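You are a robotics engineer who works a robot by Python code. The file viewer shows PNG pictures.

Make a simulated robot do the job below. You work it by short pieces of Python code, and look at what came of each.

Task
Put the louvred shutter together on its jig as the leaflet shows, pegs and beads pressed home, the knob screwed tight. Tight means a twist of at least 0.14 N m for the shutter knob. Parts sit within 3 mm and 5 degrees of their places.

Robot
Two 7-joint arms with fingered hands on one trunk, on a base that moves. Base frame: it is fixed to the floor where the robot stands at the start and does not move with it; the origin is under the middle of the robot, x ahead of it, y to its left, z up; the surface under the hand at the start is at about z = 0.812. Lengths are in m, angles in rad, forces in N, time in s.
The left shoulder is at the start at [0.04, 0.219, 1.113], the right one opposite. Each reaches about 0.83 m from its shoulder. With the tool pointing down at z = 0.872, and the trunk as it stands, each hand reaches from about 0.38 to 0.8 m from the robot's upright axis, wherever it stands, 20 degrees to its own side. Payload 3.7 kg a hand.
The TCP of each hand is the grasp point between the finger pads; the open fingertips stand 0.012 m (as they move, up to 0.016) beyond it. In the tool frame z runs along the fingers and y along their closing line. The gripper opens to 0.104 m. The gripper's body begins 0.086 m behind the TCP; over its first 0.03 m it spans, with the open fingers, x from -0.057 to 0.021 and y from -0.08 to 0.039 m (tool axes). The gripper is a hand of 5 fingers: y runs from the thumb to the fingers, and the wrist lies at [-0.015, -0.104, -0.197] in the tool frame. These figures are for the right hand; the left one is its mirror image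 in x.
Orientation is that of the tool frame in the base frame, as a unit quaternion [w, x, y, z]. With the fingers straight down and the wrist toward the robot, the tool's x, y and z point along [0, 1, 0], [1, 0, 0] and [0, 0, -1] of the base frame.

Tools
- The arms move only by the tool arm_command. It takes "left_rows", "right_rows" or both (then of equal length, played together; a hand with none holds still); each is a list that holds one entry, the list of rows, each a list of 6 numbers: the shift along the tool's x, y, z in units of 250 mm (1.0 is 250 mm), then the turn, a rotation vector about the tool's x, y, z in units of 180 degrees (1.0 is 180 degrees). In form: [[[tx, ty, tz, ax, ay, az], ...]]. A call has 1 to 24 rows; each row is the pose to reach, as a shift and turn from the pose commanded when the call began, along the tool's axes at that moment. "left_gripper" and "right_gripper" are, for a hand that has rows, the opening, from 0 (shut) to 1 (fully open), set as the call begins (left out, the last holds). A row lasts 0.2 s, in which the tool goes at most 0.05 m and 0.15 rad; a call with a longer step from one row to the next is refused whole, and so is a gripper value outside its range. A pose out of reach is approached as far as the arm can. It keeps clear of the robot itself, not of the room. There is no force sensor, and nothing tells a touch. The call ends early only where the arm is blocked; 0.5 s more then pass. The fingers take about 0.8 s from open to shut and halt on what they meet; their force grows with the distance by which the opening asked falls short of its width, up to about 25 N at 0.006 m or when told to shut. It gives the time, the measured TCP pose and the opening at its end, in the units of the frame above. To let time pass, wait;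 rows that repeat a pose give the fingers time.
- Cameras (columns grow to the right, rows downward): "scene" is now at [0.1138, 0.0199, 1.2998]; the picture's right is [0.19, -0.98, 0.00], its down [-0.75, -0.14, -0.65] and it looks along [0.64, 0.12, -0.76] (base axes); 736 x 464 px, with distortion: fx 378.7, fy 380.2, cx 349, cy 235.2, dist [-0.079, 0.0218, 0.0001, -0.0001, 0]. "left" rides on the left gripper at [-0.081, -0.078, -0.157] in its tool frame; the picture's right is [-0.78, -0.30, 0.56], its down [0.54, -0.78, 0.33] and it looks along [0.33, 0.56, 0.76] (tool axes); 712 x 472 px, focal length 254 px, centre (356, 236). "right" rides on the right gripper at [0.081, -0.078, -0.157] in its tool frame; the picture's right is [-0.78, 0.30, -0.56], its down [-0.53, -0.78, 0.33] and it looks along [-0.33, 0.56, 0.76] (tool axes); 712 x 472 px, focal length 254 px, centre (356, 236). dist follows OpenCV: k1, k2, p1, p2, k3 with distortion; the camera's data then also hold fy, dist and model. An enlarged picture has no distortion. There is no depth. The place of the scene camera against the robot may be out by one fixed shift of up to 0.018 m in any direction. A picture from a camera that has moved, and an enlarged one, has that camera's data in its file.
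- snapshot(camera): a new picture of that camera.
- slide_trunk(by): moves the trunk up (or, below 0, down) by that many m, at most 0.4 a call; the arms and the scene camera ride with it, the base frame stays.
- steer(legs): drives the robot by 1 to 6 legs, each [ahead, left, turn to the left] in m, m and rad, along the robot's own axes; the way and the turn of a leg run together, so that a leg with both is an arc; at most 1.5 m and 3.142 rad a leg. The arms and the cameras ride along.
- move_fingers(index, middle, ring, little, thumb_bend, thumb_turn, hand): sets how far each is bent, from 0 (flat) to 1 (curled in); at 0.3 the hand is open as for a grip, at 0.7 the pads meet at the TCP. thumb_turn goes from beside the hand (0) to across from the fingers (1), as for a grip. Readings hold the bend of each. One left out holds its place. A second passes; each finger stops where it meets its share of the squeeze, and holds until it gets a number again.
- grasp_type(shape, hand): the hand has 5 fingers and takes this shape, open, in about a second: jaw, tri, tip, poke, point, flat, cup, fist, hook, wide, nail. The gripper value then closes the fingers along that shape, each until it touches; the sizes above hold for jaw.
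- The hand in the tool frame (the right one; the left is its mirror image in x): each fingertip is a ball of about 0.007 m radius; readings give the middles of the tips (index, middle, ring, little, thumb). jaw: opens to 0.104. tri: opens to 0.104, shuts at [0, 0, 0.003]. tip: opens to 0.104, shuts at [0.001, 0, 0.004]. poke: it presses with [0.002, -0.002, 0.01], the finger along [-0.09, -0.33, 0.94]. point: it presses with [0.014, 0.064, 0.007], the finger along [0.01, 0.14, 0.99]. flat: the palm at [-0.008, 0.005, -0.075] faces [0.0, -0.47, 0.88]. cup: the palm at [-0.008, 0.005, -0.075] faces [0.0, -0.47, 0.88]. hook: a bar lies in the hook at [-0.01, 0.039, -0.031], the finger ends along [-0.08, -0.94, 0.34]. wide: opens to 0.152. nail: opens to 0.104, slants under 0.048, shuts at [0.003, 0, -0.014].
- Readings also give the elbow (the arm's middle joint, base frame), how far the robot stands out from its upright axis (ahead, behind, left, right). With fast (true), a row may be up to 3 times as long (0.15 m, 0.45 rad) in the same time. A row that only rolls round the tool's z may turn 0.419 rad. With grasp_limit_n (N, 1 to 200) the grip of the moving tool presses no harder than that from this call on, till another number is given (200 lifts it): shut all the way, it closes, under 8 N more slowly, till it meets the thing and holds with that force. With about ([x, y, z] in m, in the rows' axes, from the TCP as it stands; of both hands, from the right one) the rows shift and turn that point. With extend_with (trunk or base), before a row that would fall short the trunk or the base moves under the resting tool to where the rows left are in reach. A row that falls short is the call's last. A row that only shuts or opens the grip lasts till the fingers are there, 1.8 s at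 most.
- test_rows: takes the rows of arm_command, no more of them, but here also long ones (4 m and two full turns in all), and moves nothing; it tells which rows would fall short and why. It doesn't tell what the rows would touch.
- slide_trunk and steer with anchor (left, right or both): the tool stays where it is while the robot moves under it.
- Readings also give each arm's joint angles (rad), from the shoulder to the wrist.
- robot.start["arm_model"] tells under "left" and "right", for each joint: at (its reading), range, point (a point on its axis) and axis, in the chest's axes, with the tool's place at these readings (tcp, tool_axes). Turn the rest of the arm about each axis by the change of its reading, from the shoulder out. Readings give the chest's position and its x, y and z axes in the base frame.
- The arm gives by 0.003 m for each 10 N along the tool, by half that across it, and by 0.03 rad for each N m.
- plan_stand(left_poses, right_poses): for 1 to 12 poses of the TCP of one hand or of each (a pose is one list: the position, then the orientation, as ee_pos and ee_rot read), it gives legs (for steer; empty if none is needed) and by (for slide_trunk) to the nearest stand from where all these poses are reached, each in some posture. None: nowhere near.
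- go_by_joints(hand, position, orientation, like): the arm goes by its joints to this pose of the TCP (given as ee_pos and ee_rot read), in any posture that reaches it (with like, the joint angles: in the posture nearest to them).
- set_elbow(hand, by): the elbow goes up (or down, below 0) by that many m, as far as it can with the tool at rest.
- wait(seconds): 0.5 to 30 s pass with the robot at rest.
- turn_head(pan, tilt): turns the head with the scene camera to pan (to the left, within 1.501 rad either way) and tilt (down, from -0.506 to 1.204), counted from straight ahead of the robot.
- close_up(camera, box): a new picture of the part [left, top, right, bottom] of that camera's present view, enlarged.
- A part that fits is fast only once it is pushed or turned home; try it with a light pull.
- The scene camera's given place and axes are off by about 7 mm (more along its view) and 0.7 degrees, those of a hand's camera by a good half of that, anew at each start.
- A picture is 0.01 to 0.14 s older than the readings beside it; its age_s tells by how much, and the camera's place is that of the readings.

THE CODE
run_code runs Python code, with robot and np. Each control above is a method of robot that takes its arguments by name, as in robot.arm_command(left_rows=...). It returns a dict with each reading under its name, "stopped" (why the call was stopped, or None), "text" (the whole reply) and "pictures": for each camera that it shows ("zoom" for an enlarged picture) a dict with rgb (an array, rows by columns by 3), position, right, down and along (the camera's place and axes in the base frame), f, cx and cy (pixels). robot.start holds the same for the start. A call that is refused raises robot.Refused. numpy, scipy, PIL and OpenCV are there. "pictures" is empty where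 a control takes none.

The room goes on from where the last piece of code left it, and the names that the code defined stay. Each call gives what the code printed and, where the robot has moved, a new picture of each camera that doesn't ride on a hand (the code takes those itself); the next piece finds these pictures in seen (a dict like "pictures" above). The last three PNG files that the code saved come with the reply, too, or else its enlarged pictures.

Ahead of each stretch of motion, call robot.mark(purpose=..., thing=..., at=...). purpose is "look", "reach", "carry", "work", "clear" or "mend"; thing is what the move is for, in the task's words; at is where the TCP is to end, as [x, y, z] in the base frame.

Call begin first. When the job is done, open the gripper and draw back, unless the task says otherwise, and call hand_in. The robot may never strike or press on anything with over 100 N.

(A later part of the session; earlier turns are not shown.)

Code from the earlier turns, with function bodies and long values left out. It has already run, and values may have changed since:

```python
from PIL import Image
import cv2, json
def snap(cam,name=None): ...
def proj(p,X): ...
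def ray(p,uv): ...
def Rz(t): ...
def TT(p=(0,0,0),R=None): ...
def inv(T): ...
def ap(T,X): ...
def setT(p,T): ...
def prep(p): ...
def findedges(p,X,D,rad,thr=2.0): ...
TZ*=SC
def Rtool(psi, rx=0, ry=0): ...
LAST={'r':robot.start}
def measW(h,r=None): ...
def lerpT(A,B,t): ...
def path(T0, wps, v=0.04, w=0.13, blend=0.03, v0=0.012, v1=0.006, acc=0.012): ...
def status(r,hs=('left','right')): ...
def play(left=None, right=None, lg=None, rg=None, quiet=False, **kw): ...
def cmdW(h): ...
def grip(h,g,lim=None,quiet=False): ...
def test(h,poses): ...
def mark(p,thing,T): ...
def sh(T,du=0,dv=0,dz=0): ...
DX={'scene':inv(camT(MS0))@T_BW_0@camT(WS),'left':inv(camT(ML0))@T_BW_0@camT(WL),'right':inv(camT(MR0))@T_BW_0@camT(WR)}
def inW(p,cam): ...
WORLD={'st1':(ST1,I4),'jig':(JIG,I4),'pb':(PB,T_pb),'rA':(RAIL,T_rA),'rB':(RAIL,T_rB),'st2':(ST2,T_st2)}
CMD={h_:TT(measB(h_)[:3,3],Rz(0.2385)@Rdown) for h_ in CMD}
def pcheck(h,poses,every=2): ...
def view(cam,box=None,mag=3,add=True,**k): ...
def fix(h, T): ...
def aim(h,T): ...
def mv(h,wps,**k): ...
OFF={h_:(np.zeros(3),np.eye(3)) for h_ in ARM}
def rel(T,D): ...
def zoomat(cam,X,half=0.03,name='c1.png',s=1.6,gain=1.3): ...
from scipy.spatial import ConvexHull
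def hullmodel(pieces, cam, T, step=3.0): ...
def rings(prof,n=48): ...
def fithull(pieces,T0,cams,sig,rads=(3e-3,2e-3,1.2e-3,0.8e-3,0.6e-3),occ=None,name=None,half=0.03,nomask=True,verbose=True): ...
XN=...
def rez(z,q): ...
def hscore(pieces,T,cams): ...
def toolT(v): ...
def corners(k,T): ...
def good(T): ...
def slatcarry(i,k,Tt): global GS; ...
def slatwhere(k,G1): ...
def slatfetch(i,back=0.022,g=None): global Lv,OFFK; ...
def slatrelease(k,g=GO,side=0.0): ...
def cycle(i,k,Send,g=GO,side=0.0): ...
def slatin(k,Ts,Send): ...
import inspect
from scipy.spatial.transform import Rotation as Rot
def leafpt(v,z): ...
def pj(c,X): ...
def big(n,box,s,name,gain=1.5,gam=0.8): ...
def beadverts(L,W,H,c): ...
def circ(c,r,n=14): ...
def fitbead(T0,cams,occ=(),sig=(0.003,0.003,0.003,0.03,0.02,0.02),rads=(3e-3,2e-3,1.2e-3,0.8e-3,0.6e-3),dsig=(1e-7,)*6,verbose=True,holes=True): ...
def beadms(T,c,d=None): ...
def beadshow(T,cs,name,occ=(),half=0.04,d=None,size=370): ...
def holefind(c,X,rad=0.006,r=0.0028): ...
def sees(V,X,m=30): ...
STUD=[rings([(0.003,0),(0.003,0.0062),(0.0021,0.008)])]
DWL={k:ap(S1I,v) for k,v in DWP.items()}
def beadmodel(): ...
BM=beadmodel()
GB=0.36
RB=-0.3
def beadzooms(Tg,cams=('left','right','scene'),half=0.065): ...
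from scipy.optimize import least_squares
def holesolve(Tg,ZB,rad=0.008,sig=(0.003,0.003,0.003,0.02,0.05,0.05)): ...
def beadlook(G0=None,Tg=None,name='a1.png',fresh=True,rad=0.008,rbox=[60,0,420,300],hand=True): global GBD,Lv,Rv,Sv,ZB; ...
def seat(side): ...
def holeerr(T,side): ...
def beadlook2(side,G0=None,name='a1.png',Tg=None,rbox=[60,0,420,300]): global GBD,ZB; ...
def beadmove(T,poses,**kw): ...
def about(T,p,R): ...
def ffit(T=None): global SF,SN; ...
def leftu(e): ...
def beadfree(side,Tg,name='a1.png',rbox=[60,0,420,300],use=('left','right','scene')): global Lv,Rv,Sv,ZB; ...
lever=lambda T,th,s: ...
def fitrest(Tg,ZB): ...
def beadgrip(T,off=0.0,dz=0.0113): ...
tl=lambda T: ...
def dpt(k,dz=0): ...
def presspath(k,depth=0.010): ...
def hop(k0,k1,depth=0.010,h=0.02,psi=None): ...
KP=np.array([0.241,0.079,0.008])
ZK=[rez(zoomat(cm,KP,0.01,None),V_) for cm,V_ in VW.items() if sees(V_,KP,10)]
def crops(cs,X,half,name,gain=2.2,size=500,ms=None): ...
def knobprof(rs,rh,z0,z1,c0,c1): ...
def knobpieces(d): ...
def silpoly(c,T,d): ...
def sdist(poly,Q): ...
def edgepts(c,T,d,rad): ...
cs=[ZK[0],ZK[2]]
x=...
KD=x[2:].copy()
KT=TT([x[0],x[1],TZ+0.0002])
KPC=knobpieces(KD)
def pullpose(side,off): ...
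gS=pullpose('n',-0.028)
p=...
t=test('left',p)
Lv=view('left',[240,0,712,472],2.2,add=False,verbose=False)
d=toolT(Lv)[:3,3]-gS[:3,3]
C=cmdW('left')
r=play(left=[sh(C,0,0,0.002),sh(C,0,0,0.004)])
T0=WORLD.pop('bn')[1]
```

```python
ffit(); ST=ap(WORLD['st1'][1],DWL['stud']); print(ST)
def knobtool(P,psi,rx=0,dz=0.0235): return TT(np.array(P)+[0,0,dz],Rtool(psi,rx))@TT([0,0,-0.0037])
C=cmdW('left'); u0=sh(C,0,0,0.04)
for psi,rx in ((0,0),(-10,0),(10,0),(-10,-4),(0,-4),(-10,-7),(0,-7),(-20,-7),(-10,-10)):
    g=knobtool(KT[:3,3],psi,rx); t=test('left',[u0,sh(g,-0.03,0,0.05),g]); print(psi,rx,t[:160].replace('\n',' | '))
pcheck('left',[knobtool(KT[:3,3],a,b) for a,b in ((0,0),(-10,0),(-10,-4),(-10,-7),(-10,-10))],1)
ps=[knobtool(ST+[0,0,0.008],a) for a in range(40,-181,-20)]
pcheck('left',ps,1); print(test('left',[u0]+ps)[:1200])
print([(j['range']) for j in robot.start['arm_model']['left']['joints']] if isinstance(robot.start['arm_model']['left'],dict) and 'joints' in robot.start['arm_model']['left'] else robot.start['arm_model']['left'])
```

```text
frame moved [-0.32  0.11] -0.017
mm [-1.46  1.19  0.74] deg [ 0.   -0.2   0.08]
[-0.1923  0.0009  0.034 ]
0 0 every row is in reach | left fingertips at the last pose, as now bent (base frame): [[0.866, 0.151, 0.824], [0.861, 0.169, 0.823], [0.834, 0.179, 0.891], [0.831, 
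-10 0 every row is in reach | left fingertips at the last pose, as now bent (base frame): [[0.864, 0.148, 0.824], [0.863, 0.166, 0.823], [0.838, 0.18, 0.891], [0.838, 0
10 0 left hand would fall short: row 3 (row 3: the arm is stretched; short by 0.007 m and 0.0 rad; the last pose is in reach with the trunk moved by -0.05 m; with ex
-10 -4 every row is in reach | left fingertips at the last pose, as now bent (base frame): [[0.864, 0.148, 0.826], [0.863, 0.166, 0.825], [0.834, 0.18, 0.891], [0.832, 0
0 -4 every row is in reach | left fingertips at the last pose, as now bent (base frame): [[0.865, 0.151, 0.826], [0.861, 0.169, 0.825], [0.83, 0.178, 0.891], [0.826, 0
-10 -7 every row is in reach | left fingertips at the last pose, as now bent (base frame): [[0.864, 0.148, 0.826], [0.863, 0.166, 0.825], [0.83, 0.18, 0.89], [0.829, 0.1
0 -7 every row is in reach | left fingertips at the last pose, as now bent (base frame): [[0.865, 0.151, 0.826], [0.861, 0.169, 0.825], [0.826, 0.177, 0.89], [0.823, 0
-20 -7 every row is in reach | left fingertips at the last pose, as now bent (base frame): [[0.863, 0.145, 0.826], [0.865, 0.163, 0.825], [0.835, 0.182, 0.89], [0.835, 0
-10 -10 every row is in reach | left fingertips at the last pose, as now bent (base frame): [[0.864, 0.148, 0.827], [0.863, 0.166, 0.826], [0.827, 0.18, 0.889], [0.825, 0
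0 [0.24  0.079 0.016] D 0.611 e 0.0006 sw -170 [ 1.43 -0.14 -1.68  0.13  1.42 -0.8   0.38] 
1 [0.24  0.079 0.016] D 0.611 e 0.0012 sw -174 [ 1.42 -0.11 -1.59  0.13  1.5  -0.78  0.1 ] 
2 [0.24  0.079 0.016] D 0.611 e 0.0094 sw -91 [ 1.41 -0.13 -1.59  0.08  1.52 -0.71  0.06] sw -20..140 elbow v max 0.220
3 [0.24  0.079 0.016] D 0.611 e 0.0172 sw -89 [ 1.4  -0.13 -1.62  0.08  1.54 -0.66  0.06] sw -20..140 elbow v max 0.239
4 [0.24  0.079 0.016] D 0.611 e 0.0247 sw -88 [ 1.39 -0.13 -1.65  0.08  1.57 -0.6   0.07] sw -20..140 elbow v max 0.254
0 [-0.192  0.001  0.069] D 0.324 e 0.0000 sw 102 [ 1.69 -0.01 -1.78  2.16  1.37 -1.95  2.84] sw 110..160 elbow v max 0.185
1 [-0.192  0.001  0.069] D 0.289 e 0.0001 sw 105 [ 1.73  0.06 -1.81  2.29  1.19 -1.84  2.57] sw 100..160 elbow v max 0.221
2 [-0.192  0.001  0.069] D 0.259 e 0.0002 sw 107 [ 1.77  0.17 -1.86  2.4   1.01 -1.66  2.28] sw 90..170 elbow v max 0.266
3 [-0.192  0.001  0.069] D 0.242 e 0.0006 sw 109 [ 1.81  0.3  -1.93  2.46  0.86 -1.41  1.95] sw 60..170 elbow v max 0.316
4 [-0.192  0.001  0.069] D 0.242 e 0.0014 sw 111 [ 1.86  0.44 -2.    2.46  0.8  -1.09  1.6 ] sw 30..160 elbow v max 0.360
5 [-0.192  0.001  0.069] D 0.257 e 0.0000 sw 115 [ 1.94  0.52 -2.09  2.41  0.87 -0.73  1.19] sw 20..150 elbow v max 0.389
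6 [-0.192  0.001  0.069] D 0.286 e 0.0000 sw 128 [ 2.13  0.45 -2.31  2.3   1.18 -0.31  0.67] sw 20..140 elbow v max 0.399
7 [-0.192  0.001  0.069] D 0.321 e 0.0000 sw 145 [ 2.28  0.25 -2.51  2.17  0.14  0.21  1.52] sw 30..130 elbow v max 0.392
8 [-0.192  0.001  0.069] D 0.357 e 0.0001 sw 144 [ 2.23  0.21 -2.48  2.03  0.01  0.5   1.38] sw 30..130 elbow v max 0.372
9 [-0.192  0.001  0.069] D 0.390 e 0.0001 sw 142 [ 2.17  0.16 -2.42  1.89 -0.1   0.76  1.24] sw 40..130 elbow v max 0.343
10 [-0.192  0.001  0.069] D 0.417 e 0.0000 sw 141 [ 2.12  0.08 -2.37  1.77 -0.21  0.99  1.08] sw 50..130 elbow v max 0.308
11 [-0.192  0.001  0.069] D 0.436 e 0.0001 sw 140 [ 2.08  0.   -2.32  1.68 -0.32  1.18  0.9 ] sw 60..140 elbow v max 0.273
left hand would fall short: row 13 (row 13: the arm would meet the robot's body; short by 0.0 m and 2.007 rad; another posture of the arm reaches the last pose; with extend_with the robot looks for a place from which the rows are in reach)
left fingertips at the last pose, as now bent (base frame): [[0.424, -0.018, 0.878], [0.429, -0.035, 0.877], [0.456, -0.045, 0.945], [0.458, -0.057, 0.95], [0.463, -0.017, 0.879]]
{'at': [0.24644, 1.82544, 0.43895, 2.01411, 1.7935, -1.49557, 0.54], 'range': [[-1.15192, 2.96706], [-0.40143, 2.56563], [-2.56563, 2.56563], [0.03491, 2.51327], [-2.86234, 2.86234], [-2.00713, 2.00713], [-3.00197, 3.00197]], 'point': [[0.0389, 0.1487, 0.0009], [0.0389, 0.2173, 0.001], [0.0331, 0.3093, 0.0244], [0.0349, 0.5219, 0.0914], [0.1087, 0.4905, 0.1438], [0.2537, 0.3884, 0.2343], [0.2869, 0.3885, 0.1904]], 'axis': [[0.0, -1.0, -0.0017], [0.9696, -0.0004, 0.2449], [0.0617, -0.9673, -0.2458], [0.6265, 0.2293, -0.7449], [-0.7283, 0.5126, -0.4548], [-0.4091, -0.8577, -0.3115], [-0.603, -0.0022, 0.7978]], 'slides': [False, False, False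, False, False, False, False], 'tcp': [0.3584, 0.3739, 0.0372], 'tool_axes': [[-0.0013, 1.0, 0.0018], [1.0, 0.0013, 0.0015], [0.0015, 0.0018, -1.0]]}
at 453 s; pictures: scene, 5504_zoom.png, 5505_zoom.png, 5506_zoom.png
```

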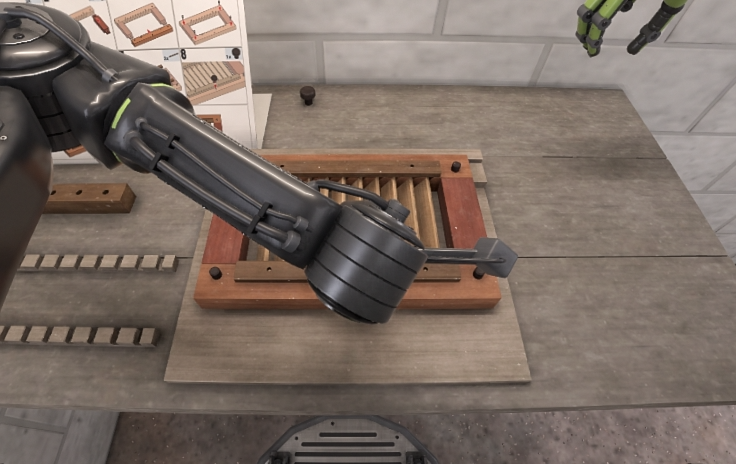

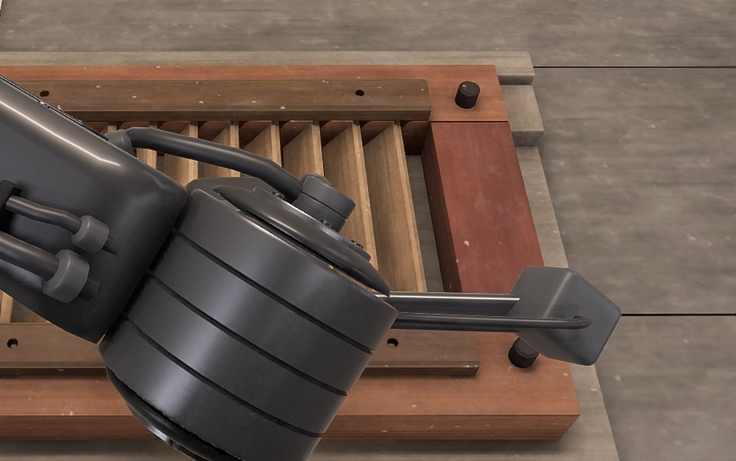

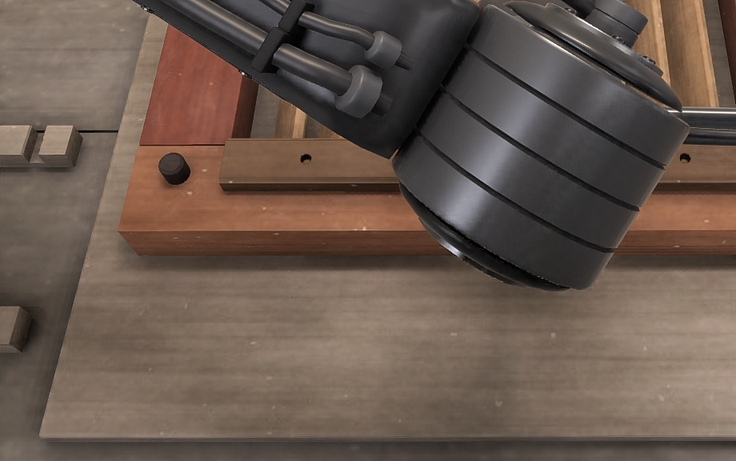

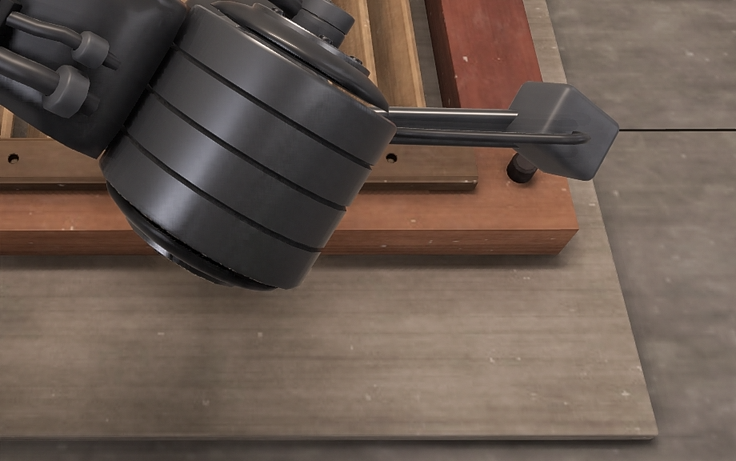

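```python
Sv=view('scene',[150,20,600,390],2.5,add=False,verbose=False)
z=rez(zoomat('scene',[0.22,0.12,0.03],0.16,'a1.png',gain=1.2),Sv); ZL_=z
def onz(c,uv,zz): d=ray(c,np.array(uv,float)/1.6); return c['position']+d*(zz-c['position'][2])/d[2]
def leafdist(P):
    n=np.array([-1,0,0.617])/np.hypot(1,0.617); dp=(P-[0.078,0,-0.008])@n; dv=0.152-P[:,1]
    return np.where((dp>0)&(dv>0),np.hypot(dp,dv),np.maximum(dp,dv))
def handclear(T):
    B=np.array([[x,y,z] for x in (-0.021,0.057) for y in np.linspace(-0.08,0.039,7) for z in (-0.116,-0.086)]+[[0.052,y,-0.05] for y in (-0.01,0.03)])
    Cc=np.linspace([0.018,-0.04,-0.12],[0.015,-0.104,-0.197],6); R=np.array([0.045]*5+[0.058]); F=np.array([[x,0.056,z] for x in (-0.018,0.022) for z in (-0.03,-0.05)])
    return min(leafdist(ap(T,B)).min(),(leafdist(ap(T,Cc))-R).min()),0.303-max(ap(T,F)[:,0].max(),ap(T,B)[:,0].max())
for psi,rx in ((0,0),(0,-3),(0,-5),(-5,-3),(5,-5),(5,-7),(10,-7)):
    g=knobtool(KT[:3,3],psi,rx); print(psi,rx,np.round(handclear(g),4),np.round(handclear(sh(g,0,0,0.05)),4),test('left',[u0,sh(g,-0.03,0,0.05),g])[:50].replace('\n',' '))
```

```text
0 0 [0.0102 0.0067] [0.0102 0.0067] every row is in reach left fingertips at the last 
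0 -3 [0.0102 0.0085] [0.0103 0.0085] every row is in reach left fingertips at the last 
0 -5 [0.0102 0.0098] [0.0104 0.0098] every row is in reach left fingertips at the last 
-5 -3 [0.0057 0.0068] [0.0063 0.0068] every row is in reach left fingertips at the last 
5 -5 [0.0138 0.0084] [0.0138 0.0084] every row is in reach left fingertips at the last 
5 -7 [0.014  0.0098] [0.014  0.0098] every row is in reach left fingertips at the last 
10 -7 [0.0123 0.0088] [0.0123 0.0088] every row is in reach left fingertips at the last
at 453 s; pictures: scene, a1.png
```

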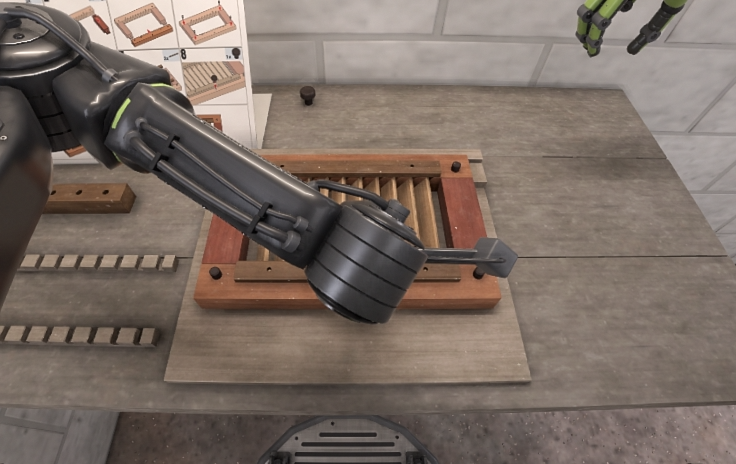

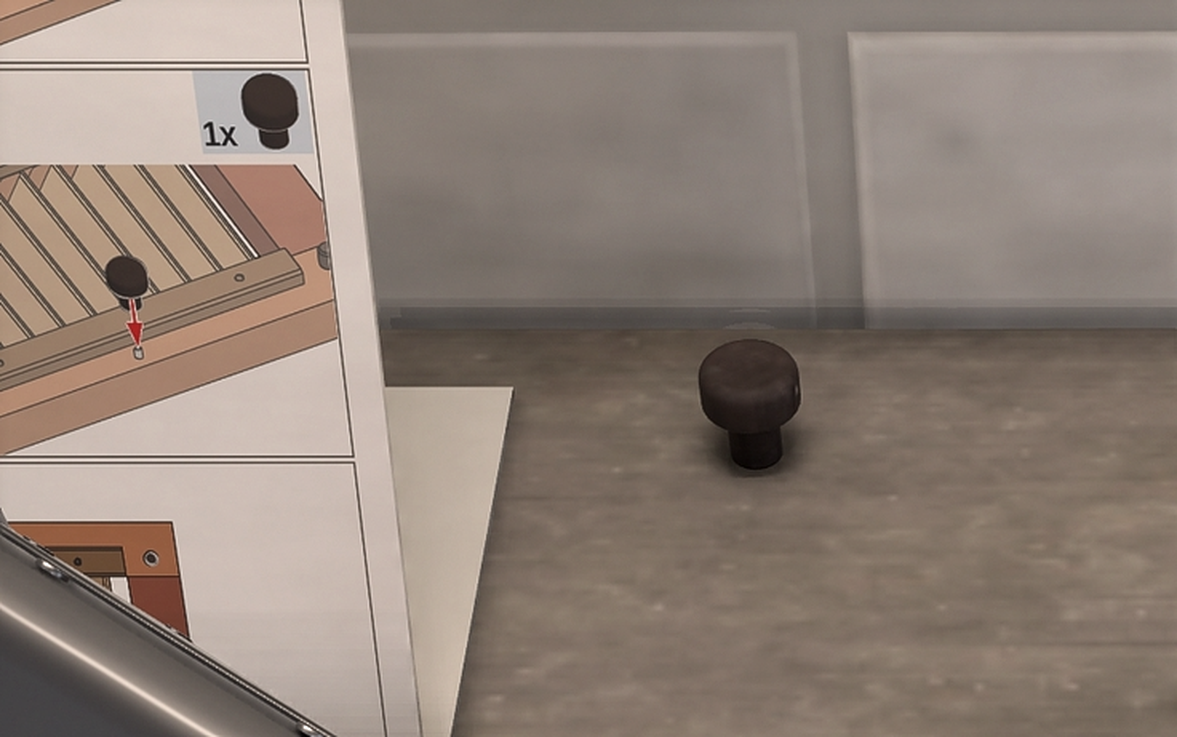

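```python
print(onz(ZL_,(750,329),TZ),onz(ZL_,(513,387),TZ+0.003))
gK=knobtool(KT[:3,3],3,-4)@TT([0,-0.0005,0]); C=cmdW('left'); OFF['left']=(np.array([0.0,-0.001,0.0008]),np.eye(3))
mark('reach','shutter knob',gK)
hv=aim('left',sh(gK,-0.004,-0.002,0.027)); w=aim('left',sh(gK,-0.07,-0.022,0.062))
p=path(sh(C,0,0,0.003),[(sh(C,0,0,0.032),0.016),w,(hv,0.025)],v=0.047,w=0.14,v0=0.008,v1=0.006,acc=0.012,blend=0.02)
print(len(p),[(T[:3,3]*1000).round().tolist() for T in p],np.round([handclear(T) for T in p[-6:]],3).tolist()); p=[sh(C,0,0,0.001),sh(C,0,0,0.003)]+p; t=test('left',p); assert t.startswith('every row'),t
r=play(left=p,lg=0.38); print(r['left_fingertips'])
Lv=view('left',[240,0,712,472],2.2,add=False); print(rel(toolT(Lv),gK),'| reading',rel(measW('left'),gK))
Rv=view('right',[60,0,520,300],3,add=False,verbose=False); Sv=view('scene',[150,20,600,390],2.5,add=False,verbose=False)
for nm,V_ in (('a1.png',Lv),('a2.png',Rv),('a3.png',Sv)):
    z=rez(zoomat(V_['cam'],gK[:3,3]+[0,0,0.02],0.06 if V_ is Lv else 0.12,None),V_); a=(z['rgb']*1.5).clip(0,255).astype(np.uint8).copy()
    for tp in (0,1,4):
        X=ap(toolT(Lv),r['left_fingertips'][tp]); cv2.circle(a,tuple(proj(z,X).round().astype(int).tolist()),int(0.007*z['f']/np.linalg.norm(X-z['position'])),(0,255,0),1)
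    for q_ in proj(z,ap(KT,hullmodel(KPC,z,KT).P)): cv2.circle(a,tuple(q_.round().astype(int).tolist()),1,(255,255,0),-1)
    Image.fromarray(a).resize((int(a.shape[1]*1.4),int(a.shape[0]*1.4))).save(nm)
```

```text
[ 0.3037  0.0847 -0.0118] [ 0.2699  0.1564 -0.0088]
14 [[-166.0, -28.0, 64.0], [-162.0, -27.0, 80.0], [-135.0, -21.0, 83.0], [-97.0, -11.0, 82.0], [-52.0, 0.0, 82.0], [-8.0, 11.0, 81.0], [37.0, 22.0, 80.0], [81.0, 34.0, 80.0], [126.0, 45.0, 79.0], [164.0, 55.0, 77.0], [190.0, 62.0, 67.0], [211.0, 68.0, 56.0], [228.0, 73.0, 47.0], [236.0, 76.0, 43.0]] [[0.055, 0.123], [0.039, 0.084], [0.031, 0.058], [0.025, 0.037], [0.018, 0.02], [0.016, 0.013]]
["left joints allow a turn about the tool's z of: [0.524, -0.349]"]
t 457.1 stopped None out [0.796, 0.371, 0.289, 0.501] chest z 1.1153
  left W [236.9  76.8  42.1] err [ 1.3  1.1 -1.2] [ 0.17  0.12 -0.34] grip 0.0399 q [ 1.49  0.07 -1.7   0.61  1.13 -0.87  0.81] elb [-0.14  0.22  0.28]
[[-0.0097, 0.0271, 0.0033], [0.0089, 0.0268, 0.0022], [0.0255, -0.0063, -0.055], [0.0361, -0.0074, -0.0618], [0.0005, -0.0279, 0.0034]]
  left patches 26 (0.41) edges 0/0 (0.00 px) shiftW [ 1.21 -0.14  0.51] [-0.06  0.05 -0.05] vs patch only [ 0. -0. -0. -0. -0.  0.] sd [0.84 0.66 0.45 3.   4.02 1.39]
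off mm [-1.92 -0.69 26.32] deg [ 0.26  0.13 -0.36] | reading off mm [-2.72 -1.94 26.57] deg [ 0.17  0.12 -0.34]
at 457 s; pictures: scene, a1.png, a2.png, a3.png
```

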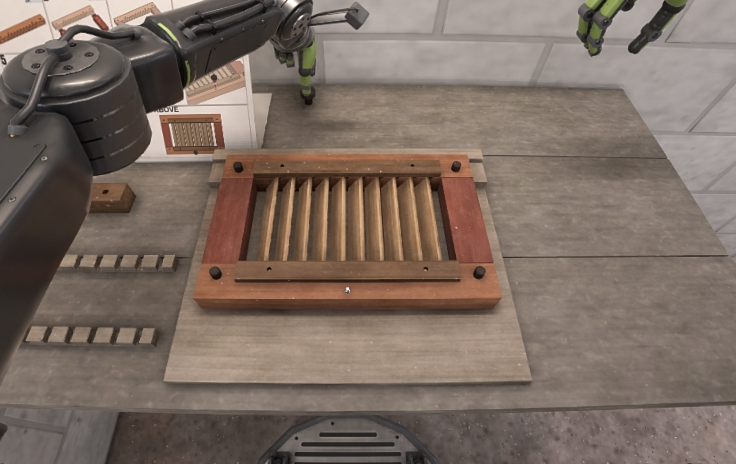

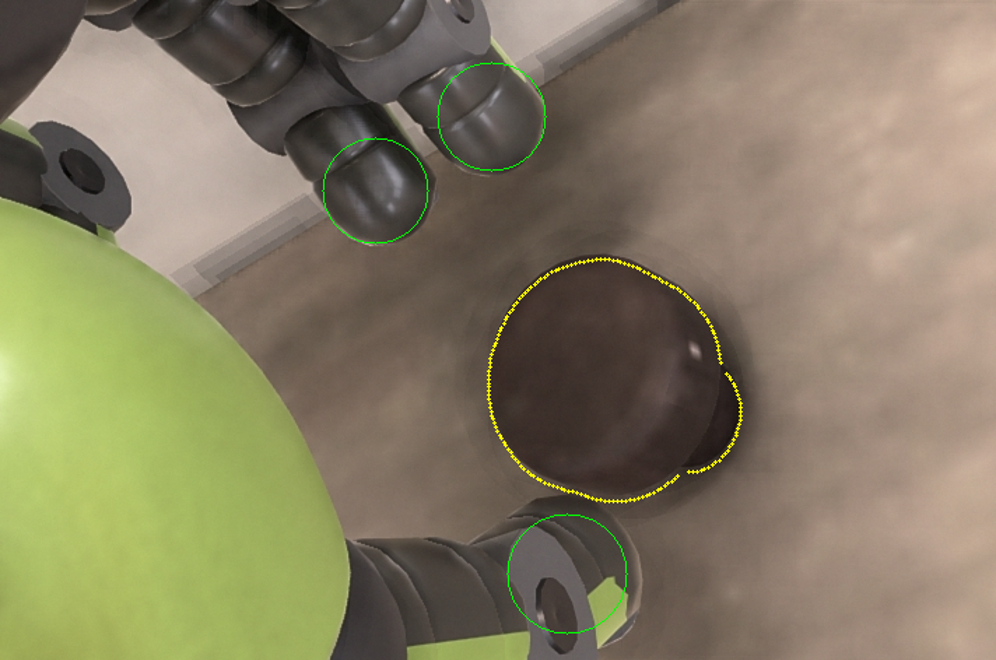

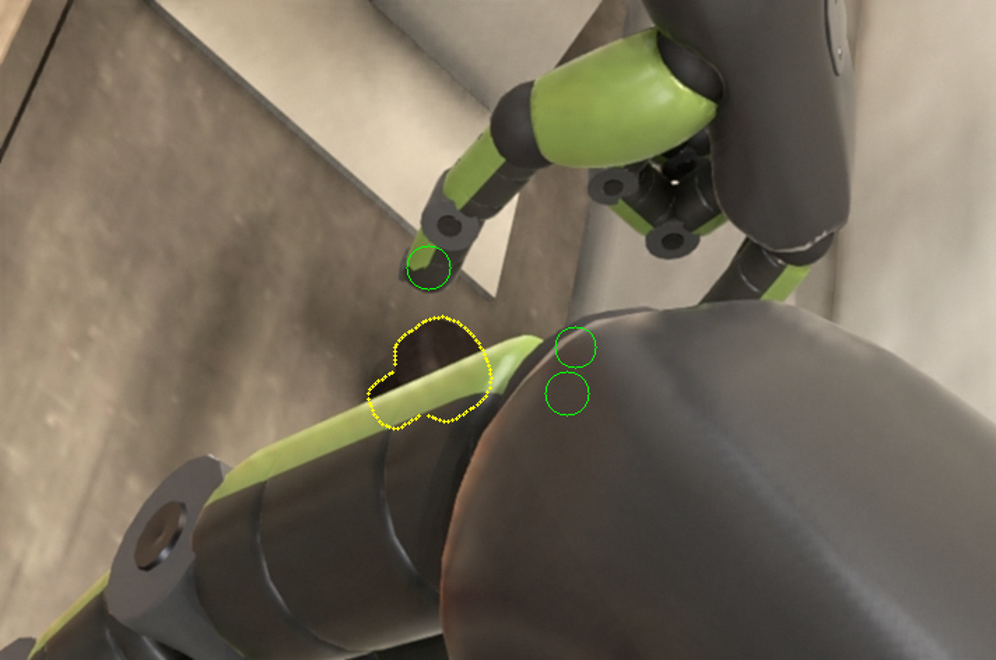

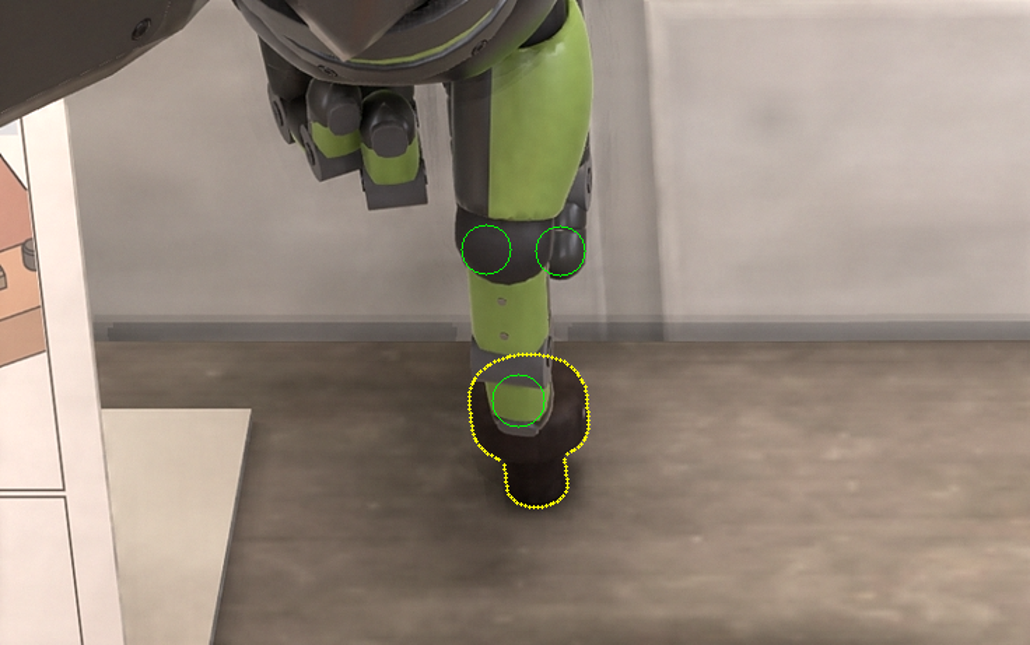

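```python
def knobtoolfit(G0,name='a1.png',rads=(2.5e-3,1.5e-3,1e-3,0.6e-3),sig=(0.002,0.002,0.002,1e-4,1e-4,1e-5)):
    # the knob in the tool frame, from the left hand camera alone
    M=measW('left'); p=snap('left'); q=inW(p,'left'); Tc=M@XN['left']@DX['left']; z=prep(setT(zoomat('left',ap(M@G0,[0,0,0.018]),0.04,None),Tc))
    T=fithull(KPC,M@G0,[z],sig,rads=rads,occ=[],name=name); return inv(M@TT([0.0017,-0.0009,0]))@T
fix('left',toolT(Lv)); OFF['left']=(OFF['left'][0],np.eye(3))
r=mv('left',[(sh(gK,0,0,0.016),0.01),(gK,0.008)])
G=knobtoolfit(inv(gK@TT([-0.0017,0.0009,0]))@KT); print('head centre in tool',(ap(G,[0,0,0.0235])*1000).round(1))
```

```text
offset [-2.1 -2.3  1.5] [-0.26 -0.13  0.36]
["left joints allow a turn about the tool's z of: [0.349, -0.349]"]
t 458.3 stopped None out [0.797, 0.371, 0.278, 0.501] chest z 1.1153
  left W [237.8  74.4  16. ] err [ 0.3 -2.  -1. ] [ 0.1   0.37 -0.18] grip 0.0399 q [ 1.44  0.04 -1.7   0.55  1.12 -0.83  0.8 ] elb [-0.14  0.21  0.26]
 fit 224/264(0.50) sd [0.14 0.15 0.25 0.1  0.1  0.01]
head centre in tool [1.3 2.2 4.8]
at 458 s; pictures: scene, a1.png
```

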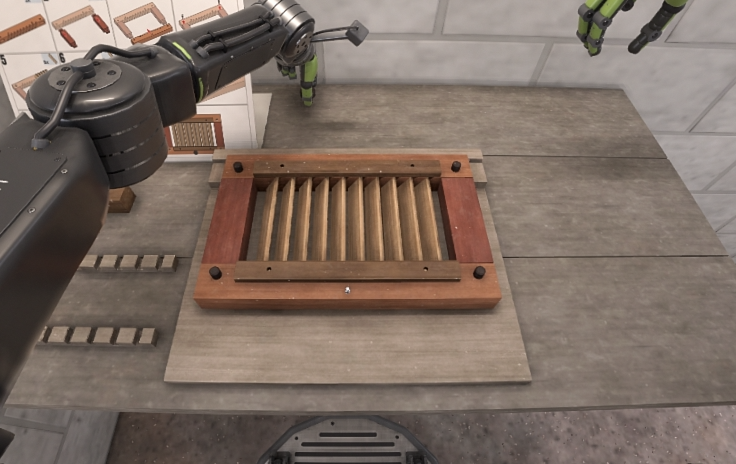

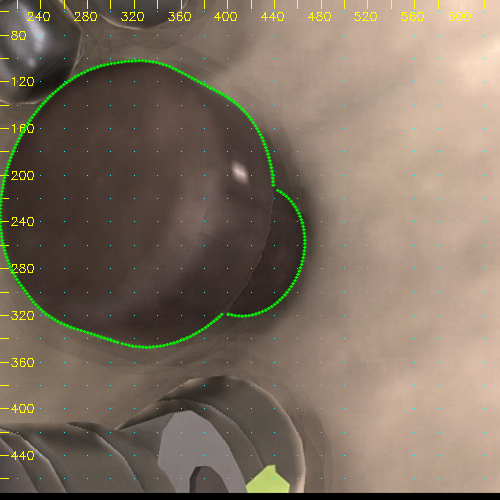

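```python
C=cmdW('left')@TT([0.001,0.0012,0.0007]); r=play(left=[C],quiet=True)
r=grip('left',0.0,lim=7); print(r['left_fingertips'])
G=knobtoolfit(TT([0.0017,-0.0009,0])@TT([-0.001,-0.0012,-0.0007])@G,sig=(0.002,0.002,0.002,0.03,0.03,1e-5)); print('head centre in tool',(ap(G,[0,0,0.0235])*1000).round(1),'axis',G[:3,2].round(3))
```

```text
["left joints allow a turn about the tool's z of: [0.349, -0.349]"]
t 460.0 stopped None out [0.792, 0.371, 0.276, 0.501] chest z 1.1153
  left W [238.5  76.8  16.4] err [-0.2 -0.7  0. ] [ 0.27  0.35 -0.34] grip 0.023 q [ 1.44  0.03 -1.69  0.53  1.12 -0.82  0.78] elb [-0.15  0.21  0.26]
[[-0.0092, 0.0157, 0.004], [0.0097, 0.0176, 0.0035], [0.0249, -0.0071, -0.0569], [0.0363, -0.0082, -0.0629], [-0.0003, -0.0195, 0.0026]]
 fit 187/236(0.49) sd [0.18 0.2  0.33 6.81 6.26 0.01]
head centre in tool [ 1.3 -0.7  5.5] axis [ 0.008  0.035 -0.999]
at 460 s; pictures: scene, a1.png
```

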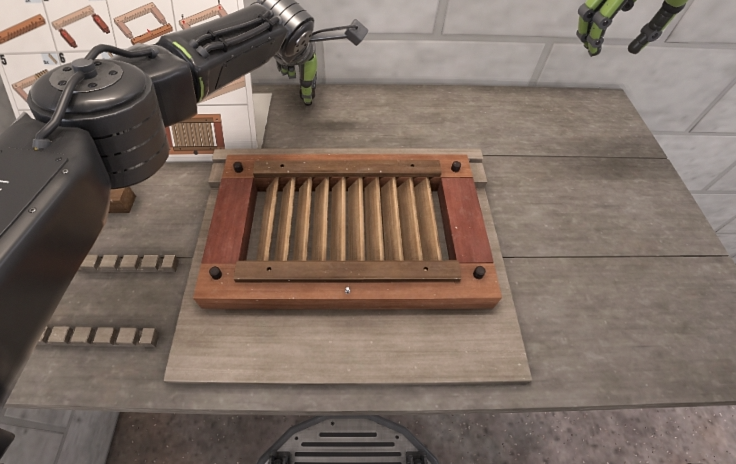

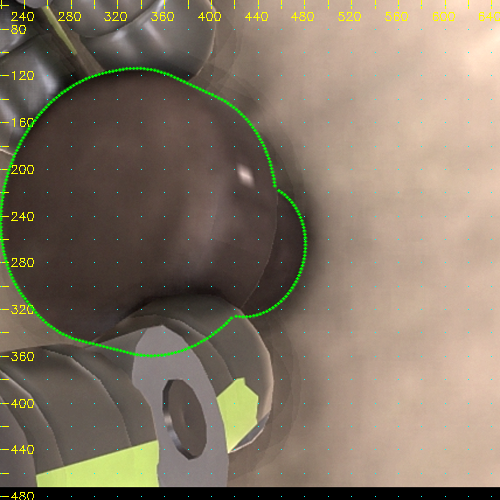

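```python
C=cmdW('left'); ST=ap(WORLD['st1'][1],DWL['stud']); mark('carry','shutter knob',ST+[0,0,0.034])
r=play(left=[sh(C,-0.0005,0,0.004),sh(C,-0.002,-0.001,0.011),sh(C,-0.006,-0.003,0.019)],grasp_limit_n=9); print(r['left_fingertips']); WORLD.pop('knob',None)
G=knobtoolfit(TT([0.0017,-0.0009,0])@G,sig=(0.002,0.002,0.002,0.03,0.03,1e-5)); print('head centre in tool',(ap(G,[0,0,0.0235])*1000).round(1),'axis',G[:3,2].round(3))
z=zoomat('scene',measW('left')[:3,3],0.03,'a2.png',s=1.0,gain=2)
```

```text
["left joints allow a turn about the tool's z of: [0.524, -0.349]"]
t 461.1 stopped None out [0.785, 0.371, 0.292, 0.501] chest z 1.1153
  left W [233.3  73.7  35.1] err [ 0.6 -0.7 -0.3] [ 0.34  0.27 -0.34] grip 0.0211 q [ 1.48  0.08 -1.7   0.65  1.1  -0.88  0.85] elb [-0.14  0.22  0.27]
[[-0.0095, 0.0149, 0.0039], [0.0097, 0.0176, 0.0035], [0.0251, -0.0069, -0.065], [0.0362, -0.0058, -0.0702], [-0.0003, -0.0195, 0.0026]]
 fit 196/226(0.45) sd [0.16 0.17 0.31 5.5  6.07 0.01]
head centre in tool [ 1.7 -0.6  5.7] axis [ 0.009  0.031 -0.999]
at 461 s; pictures: scene, a1.png, a2.png
```

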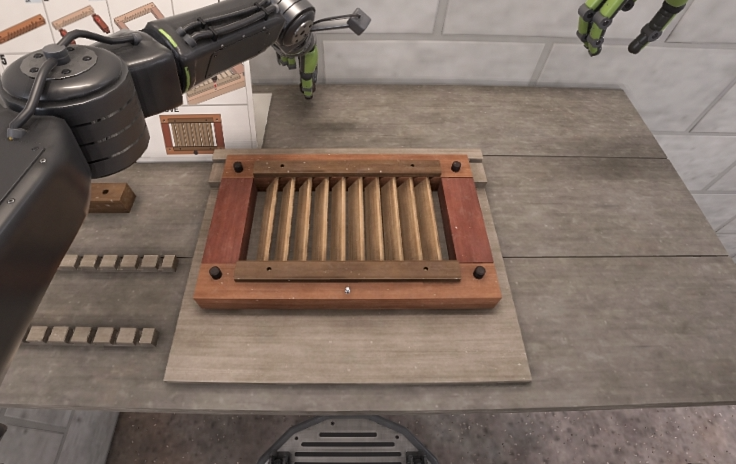

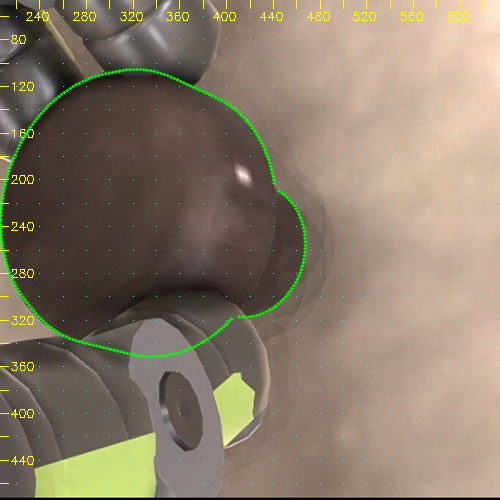

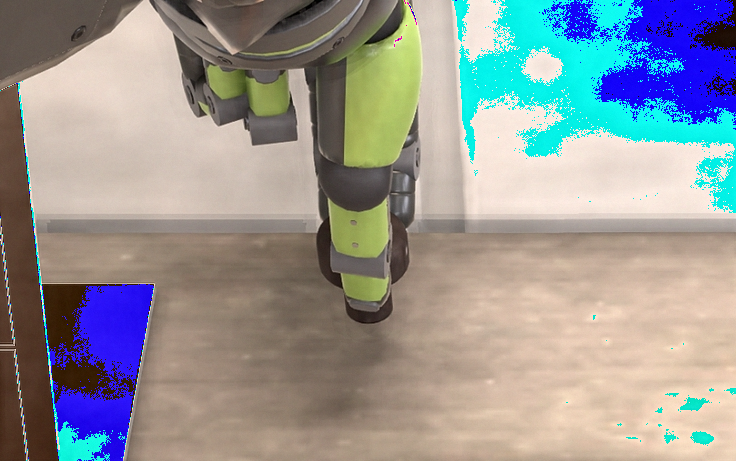

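```python
def upright(G,P,psi):
    # tool pose that stands the held knob upright at P, the hand at yaw psi
    a=G[:3,2]; R0=Rtool(psi); w=R0@a; ax=np.cross(w,[0,0,1.]); R=Rot.from_rotvec(ax/np.linalg.norm(ax)*np.arcsin(np.linalg.norm(ax))).as_matrix()@R0
    return TT(np.array(P)-R@G[:3,3],R)
OFF['left']=(np.array([-0.0006,-0.001,0.0008]),np.eye(3)); C=cmdW('left')
PS0=15
hv=aim('left',upright(G,ST+[0,0,0.014],PS0)); pre=sh(hv,0.006,0.001,0.020); w=lerpT(C,pre,0.15); w[:3,3]=[0.15,0.052,0.097]
p=path(C,[w,pre,(hv,0.010)],v=0.047,w=0.14,v0=0.012,v1=0.006,acc=0.012,blend=0.025)
print(len(p),[(ap(T@G,[0,0,0])*1000).round().tolist() for T in p],np.round([handclear(T) for T in p[:5]],3).tolist()); print(test('left',p)[:100])
on=sh(hv,0,0,-0.008); st=[about(on,ST,Rz(np.radians(-a))) for a in range(10,181,10)]
print(test('left',[w,pre,hv,on]+st)[:400]); pcheck('left',[w,pre,hv,on]+st,2)
```

```text
14 [[224.0, 74.0, 13.0], [206.0, 69.0, 26.0], [180.0, 61.0, 46.0], [142.0, 52.0, 66.0], [97.0, 45.0, 68.0], [52.0, 38.0, 68.0], [7.0, 31.0, 68.0], [-39.0, 24.0, 68.0], [-84.0, 17.0, 68.0], [-128.0, 10.0, 69.0], [-162.0, 5.0, 69.0], [-185.0, 1.0, 67.0], [-191.0, 0.0, 56.0], [-193.0, -0.0, 49.0]] [[0.02, 0.025], [0.026, 0.042], [0.033, 0.069], [0.047, 0.106], [0.072, 0.15]]
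every row is in reach
left fingertips at the last pose, as now bent (base frame): [[0.462, -0.025, 0
every row is in reach
left fingertips at the last pose, as now bent (base frame): [[0.426, -0.019, 0.879], [0.432, -0.036, 0.879], [0.462, -0.037, 0.948], [0.468, -0.048, 0.953], [0.461, -0.01, 0.879]]
0 [0.15  0.052 0.097] D 0.515 e 0.0000 sw 99 [ 1.63  0.28 -1.73  1.27  1.   -1.15  1.25] sw -10..140 elbow v max 0.289
2 [-0.192 -0.002  0.078] D 0.283 e 0.0000 sw 98 [ 1.65  0.08 -1.74  2.31  1.1  -1.94  2.45] sw 100..160 elbow v max 0.220
4 [-0.192 -0.002  0.07 ] D 0.268 e 0.0000 sw 100 [ 1.66  0.13 -1.79  2.37  1.   -1.84  2.32] sw 100..160 elbow v max 0.238
6 [-0.193 -0.001  0.07 ] D 0.243 e 0.0000 sw 103 [ 1.71  0.26 -1.85  2.46  0.84 -1.59  2.01] sw 70..170 elbow v max 0.296
8 [-0.194 -0.001  0.07 ] D 0.242 e 0.0067 sw 113 [ 1.88  0.36 -2.01  2.46  0.77 -1.17  1.75] 
10 [-0.195 -0.     0.07 ] D 0.245 e 0.0001 sw 118 [ 1.97  0.48 -2.13  2.45  0.73 -0.8   1.42] sw 20..150 elbow v max 0.385
12 [-0.195  0.001  0.07 ] D 0.271 e 0.0000 sw 127 [ 2.11  0.46 -2.3   2.36  0.88 -0.37  1.02] sw 20..140 elbow v max 0.404
14 [-0.195  0.001  0.07 ] D 0.307 e 0.0001 sw 144 [ 2.28  0.28 -2.52  2.22  0.36  0.12  1.35] sw 20..130 elbow v max 0.402
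16 [-0.194  0.002  0.07 ] D 0.345 e 0.0000 sw 142 [ 2.22  0.27 -2.47  2.07  0.01  0.42  1.42] sw 30..130 elbow v max 0.385
18 [-0.194  0.003  0.07 ] D 0.382 e 0.0000 sw 140 [ 2.16  0.21 -2.42  1.93 -0.1   0.71  1.28] sw 40..130 elbow v max 0.357
20 [-0.193  0.003  0.07 ] D 0.413 e 0.0000 sw 139 [ 2.1   0.14 -2.36  1.79 -0.2   0.96  1.12] sw 50..130 elbow v max 0.322
21 [-0.193  0.003  0.07 ] D 0.426 e 0.0000 sw 139 [ 2.08  0.09 -2.34  1.73 -0.25  1.07  1.03] sw 50..130 elbow v max 0.304
at 461 s; pictures: scene
```

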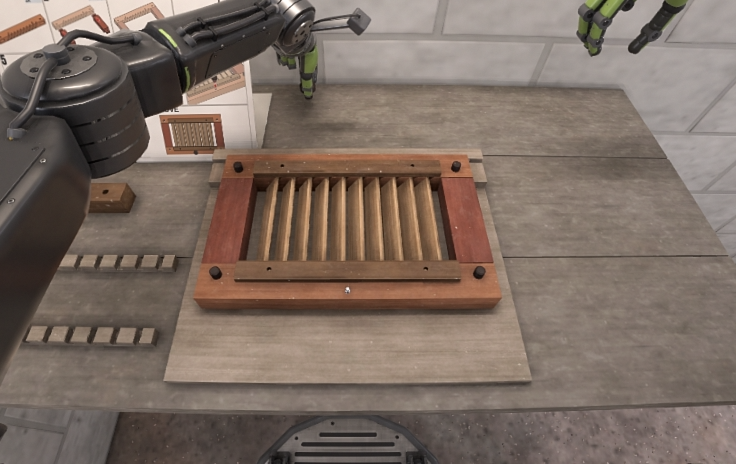

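```python
z0=LAST['r']['chest position'][2]; m0={h:measW(h) for h in ('left','right')}
r=robot.slide_trunk(by=0.05); LAST['r']=r; dz=r['chest position'][2]-z0; print(r['stopped'],dz,[((measW(h)[:3,3]-m0[h][:3,3])*1000).round(1) for h in m0])
for h in CMD: CMD[h]=CMD[h].copy(); CMD[h][2,3]+=0.05
status(r); assert all(np.abs(measW(h)[:3,3]-cmdW(h)[:3,3]).max()<0.005 for h in CMD)
C=cmdW('left'); w=lerpT(C,pre,0.15); w[:3,3]=[0.15,0.052,0.097]
p=path(C,[w,pre,(hv,0.010)],v=0.047,w=0.14,v0=0.012,v1=0.006,acc=0.012,blend=0.025)
print(len(p),[(ap(T@G,[0,0,0])*1000).round().tolist() for T in p],np.round([handclear(T) for T in p[:4]],3).tolist()); t=test('left',p); assert t.startswith('every row'),t
r=play(left=p); print(r['left_fingertips'])
def knoblook(Tg=None,name='a1.png',sig=(0.002,0.002,0.002,0.03,0.03,1e-5),rads=(2.5e-3,1.5e-3,1e-3,0.6e-3),cams=('left','right','scene')):
    global Lv,Rv,Sv,ZK,G
    Lv=view('left',[240,0,712,472],2.2,add=False,verbose=False); Rv=view('right',[60,0,420,300],3,add=False,verbose=False); Sv=view('scene',[150,130,600,390],2.5,add=False,verbose=False)
    Tg=toolT(Lv)@G if Tg is None else Tg; VV={'left':Lv,'right':Rv,'scene':Sv}
    ZK=[rez(zoomat(cm,ap(Tg,[0,0,0.01]),0.045 if cm=='left' else 0.02,None),VV[cm]) for cm in cams]
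    T=fithull(KPC,Tg,ZK,sig,rads=rads); G=inv(toolT(Lv))@T; S=ap(WORLD['st1'][1],DWL['stud'])
    if name: crops(ZK,ap(T,[0,0,0.01]),0.032,name,gain=1.9,ms=lambda c:np.vstack([ap(T,hullmodel(KPC,c,T).P[::2]),S+hullmodel(STUD,c,TT(S)).P[::2]]))
    print('knob foot - stud foot',((T[:3,3]-S)*1000).round(2),'tilt (u,v) deg',np.degrees(T[:2,2]).round(1),'| head in tool',(ap(G,[0,0,0.0235])*1000).round(1),'axis',G[:3,2].round(3))
    return T
Tk=knoblook(cams=('left','right'))
```

```text
None 0.04700000000000015 [array([-1.8, -0.5, 49.4]), array([ 0.3, -0.5, 50.1])]
t 462.4 stopped None out [0.784, 0.342, 0.295, 0.502] chest z 1.1623
  left W [231.6  73.2  84.5] err [-1.1 -1.2 -0.9] [ 0.36  0.43 -0.33] grip 0.0209 q [ 1.5   0.08 -1.74  0.66  1.14 -0.87  0.86] elb [-0.14  0.22  0.33]
  right W [  60.8 -343.5  269.4] err [ 0.8 -3.5 -0.6] [ 0.22 -0.04 -0.15] grip 0.0424 q [ 1.79  0.72 -1.58  0.67  2.23 -1.77 -1.48] elb [-0.21 -0.41  0.41]
14 [[223.0, 73.0, 58.0], [202.0, 67.0, 61.0], [171.0, 59.0, 65.0], [130.0, 50.0, 68.0], [86.0, 43.0, 68.0], [42.0, 37.0, 68.0], [-2.0, 30.0, 68.0], [-46.0, 23.0, 68.0], [-90.0, 16.0, 69.0], [-132.0, 9.0, 69.0], [-164.0, 4.0, 69.0], [-186.0, 1.0, 66.0], [-191.0, 0.0, 56.0], [-193.0, -0.0, 49.0]] [[0.022, 0.026], [0.027, 0.047], [0.035, 0.077], [0.053, 0.118]]
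["left joints allow a turn about the tool's z of: [1.92, -0.524]"]
t 466.3 stopped None out [0.623, 0.339, 0.289, 0.501] chest z 1.1681
  left W [-191.4   -2.    80.3] err [ 0.6 -0.4  2.3] [ 0.    0.14 -0.14] grip 0.0209 q [ 1.59  0.04 -1.91  2.27  0.98 -1.86  2.51] elb [-0.14  0.21  0.35]
[[-0.0095, 0.0149, 0.0039], [0.0097, 0.0176, 0.0035], [0.0253, -0.0042, -0.0663], [0.0362, -0.0058, -0.0702], [-0.0003, -0.0195, 0.0026]]
 fit 173/224(0.56) 122/136(0.39) sd [0.08 0.12 0.09 4.93 4.26 0.01]
knob foot - stud foot [ 0.14  0.14 15.7 ] tilt (u,v) deg [ 0.7 -1.1] | head in tool [ 1.3 -0.8  5.6] axis [-0.009  0.037 -0.999]
at 466 s; pictures: scene, a1.png
```

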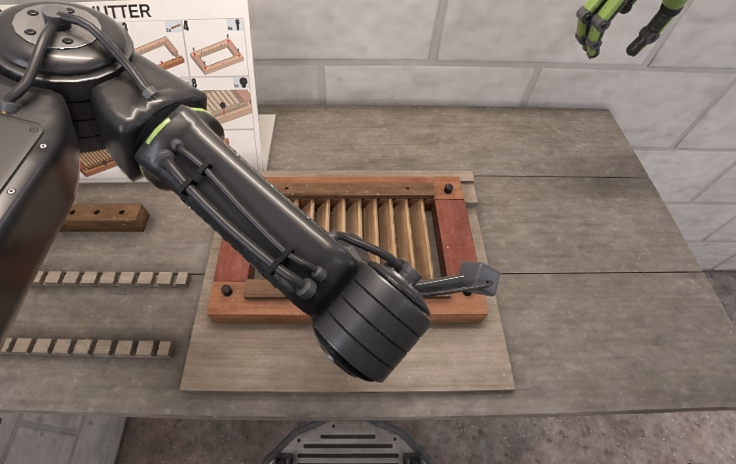

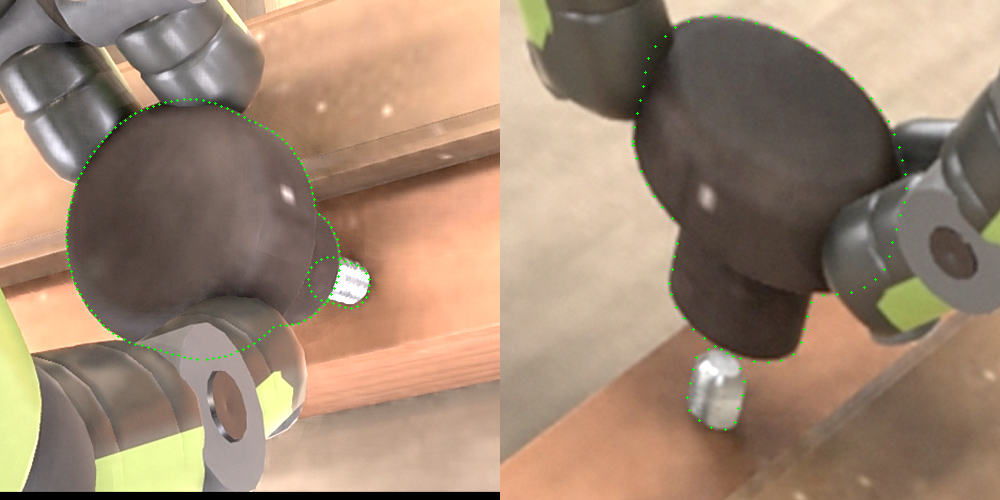

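```python
def knobto(Tk,P,up=1.0):
    a=Tk[:3,2]; ax=np.cross(a,[0,0,1.]); R=Rot.from_rotvec(ax*up).as_matrix(); return TT(np.array(P)-Tk[:3,3])@about(cmdW('left'),Tk[:3,3],R)
mark('work','shutter knob',ST+[0,0,0.034]); C=cmdW('left'); E=knobto(Tk,ST+[0,0,0.0092],0.7)
r=play(left=[lerpT(C,E,0.55),E]); Tk=knoblook(cams=('left','right'))
```

```text
["left joints allow a turn about the tool's z of: [4.538, -0.524]"]
t 467.1 stopped None out [0.623, 0.339, 0.29, 0.501] chest z 1.1681
  left W [-192.6   -0.7   70.8] err [-0.2  0.8 -0.8] [ 0.02 -0.1  -0.05] grip 0.0209 q [ 1.57  0.04 -1.93  2.28  0.94 -1.86  2.53] elb [-0.14  0.22  0.35]
 fit 172/225(0.60) 121/131(0.36) sd [0.08 0.12 0.09 4.86 4.29 0.01]
knob foot - stud foot [-0.74  0.76  8.5 ] tilt (u,v) deg [-0.  -0.5] | head in tool [ 1.2 -0.9  5.6] axis [-0.012  0.035 -0.999]
at 467 s; pictures: scene, a1.png
```

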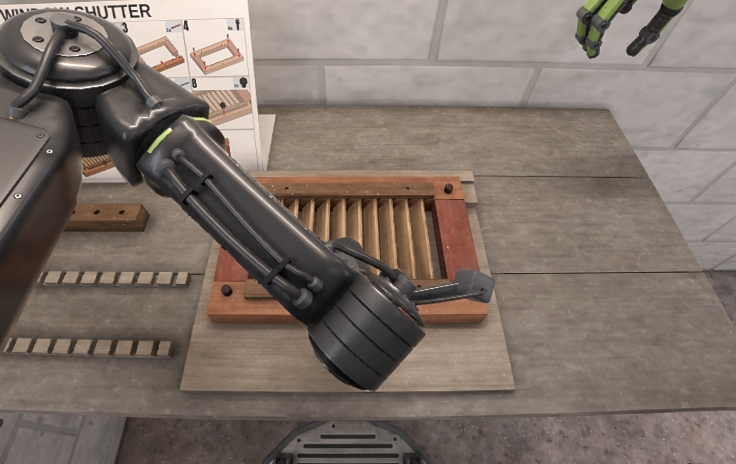

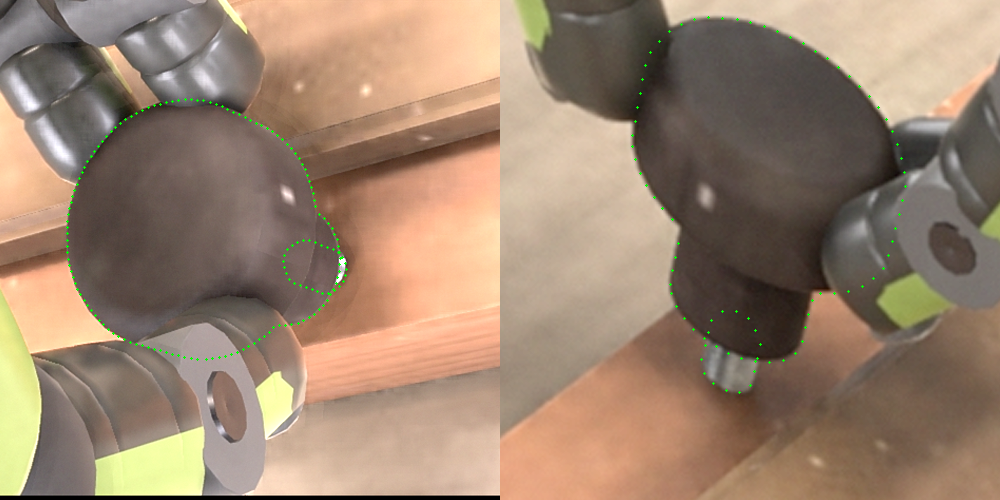

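```python
C=cmdW('left'); r=play(left=[sh(C,0.0008,-0.0008,-0.0003),sh(C,0.0009,-0.0008,-0.0018),sh(C,0.0009,-0.0008,-0.0036)]); Tk=knoblook(cams=('left','right'))
```

```text
["left joints allow a turn about the tool's z of: [4.538, -0.524]"]
t 468.1 stopped None out [0.623, 0.339, 0.289, 0.501] chest z 1.1681
  left W [-192.4   -1.5   68.6] err [-0.9  0.8  0.6] [ 0.01 -0.1   0.05] grip 0.0209 q [ 1.57  0.04 -1.94  2.27  0.93 -1.86  2.53] elb [-0.14  0.21  0.35]
 fit 163/226(0.67) 122/130(0.30) sd [0.08 0.13 0.09 5.07 4.26 0.01]
knob foot - stud foot [ 0.1  -0.22  4.9 ] tilt (u,v) deg [ 0.1 -0.5] | head in tool [ 1.4 -0.8  5.6] axis [-0.012  0.038 -0.999]
at 468 s; pictures: scene, a1.png
```

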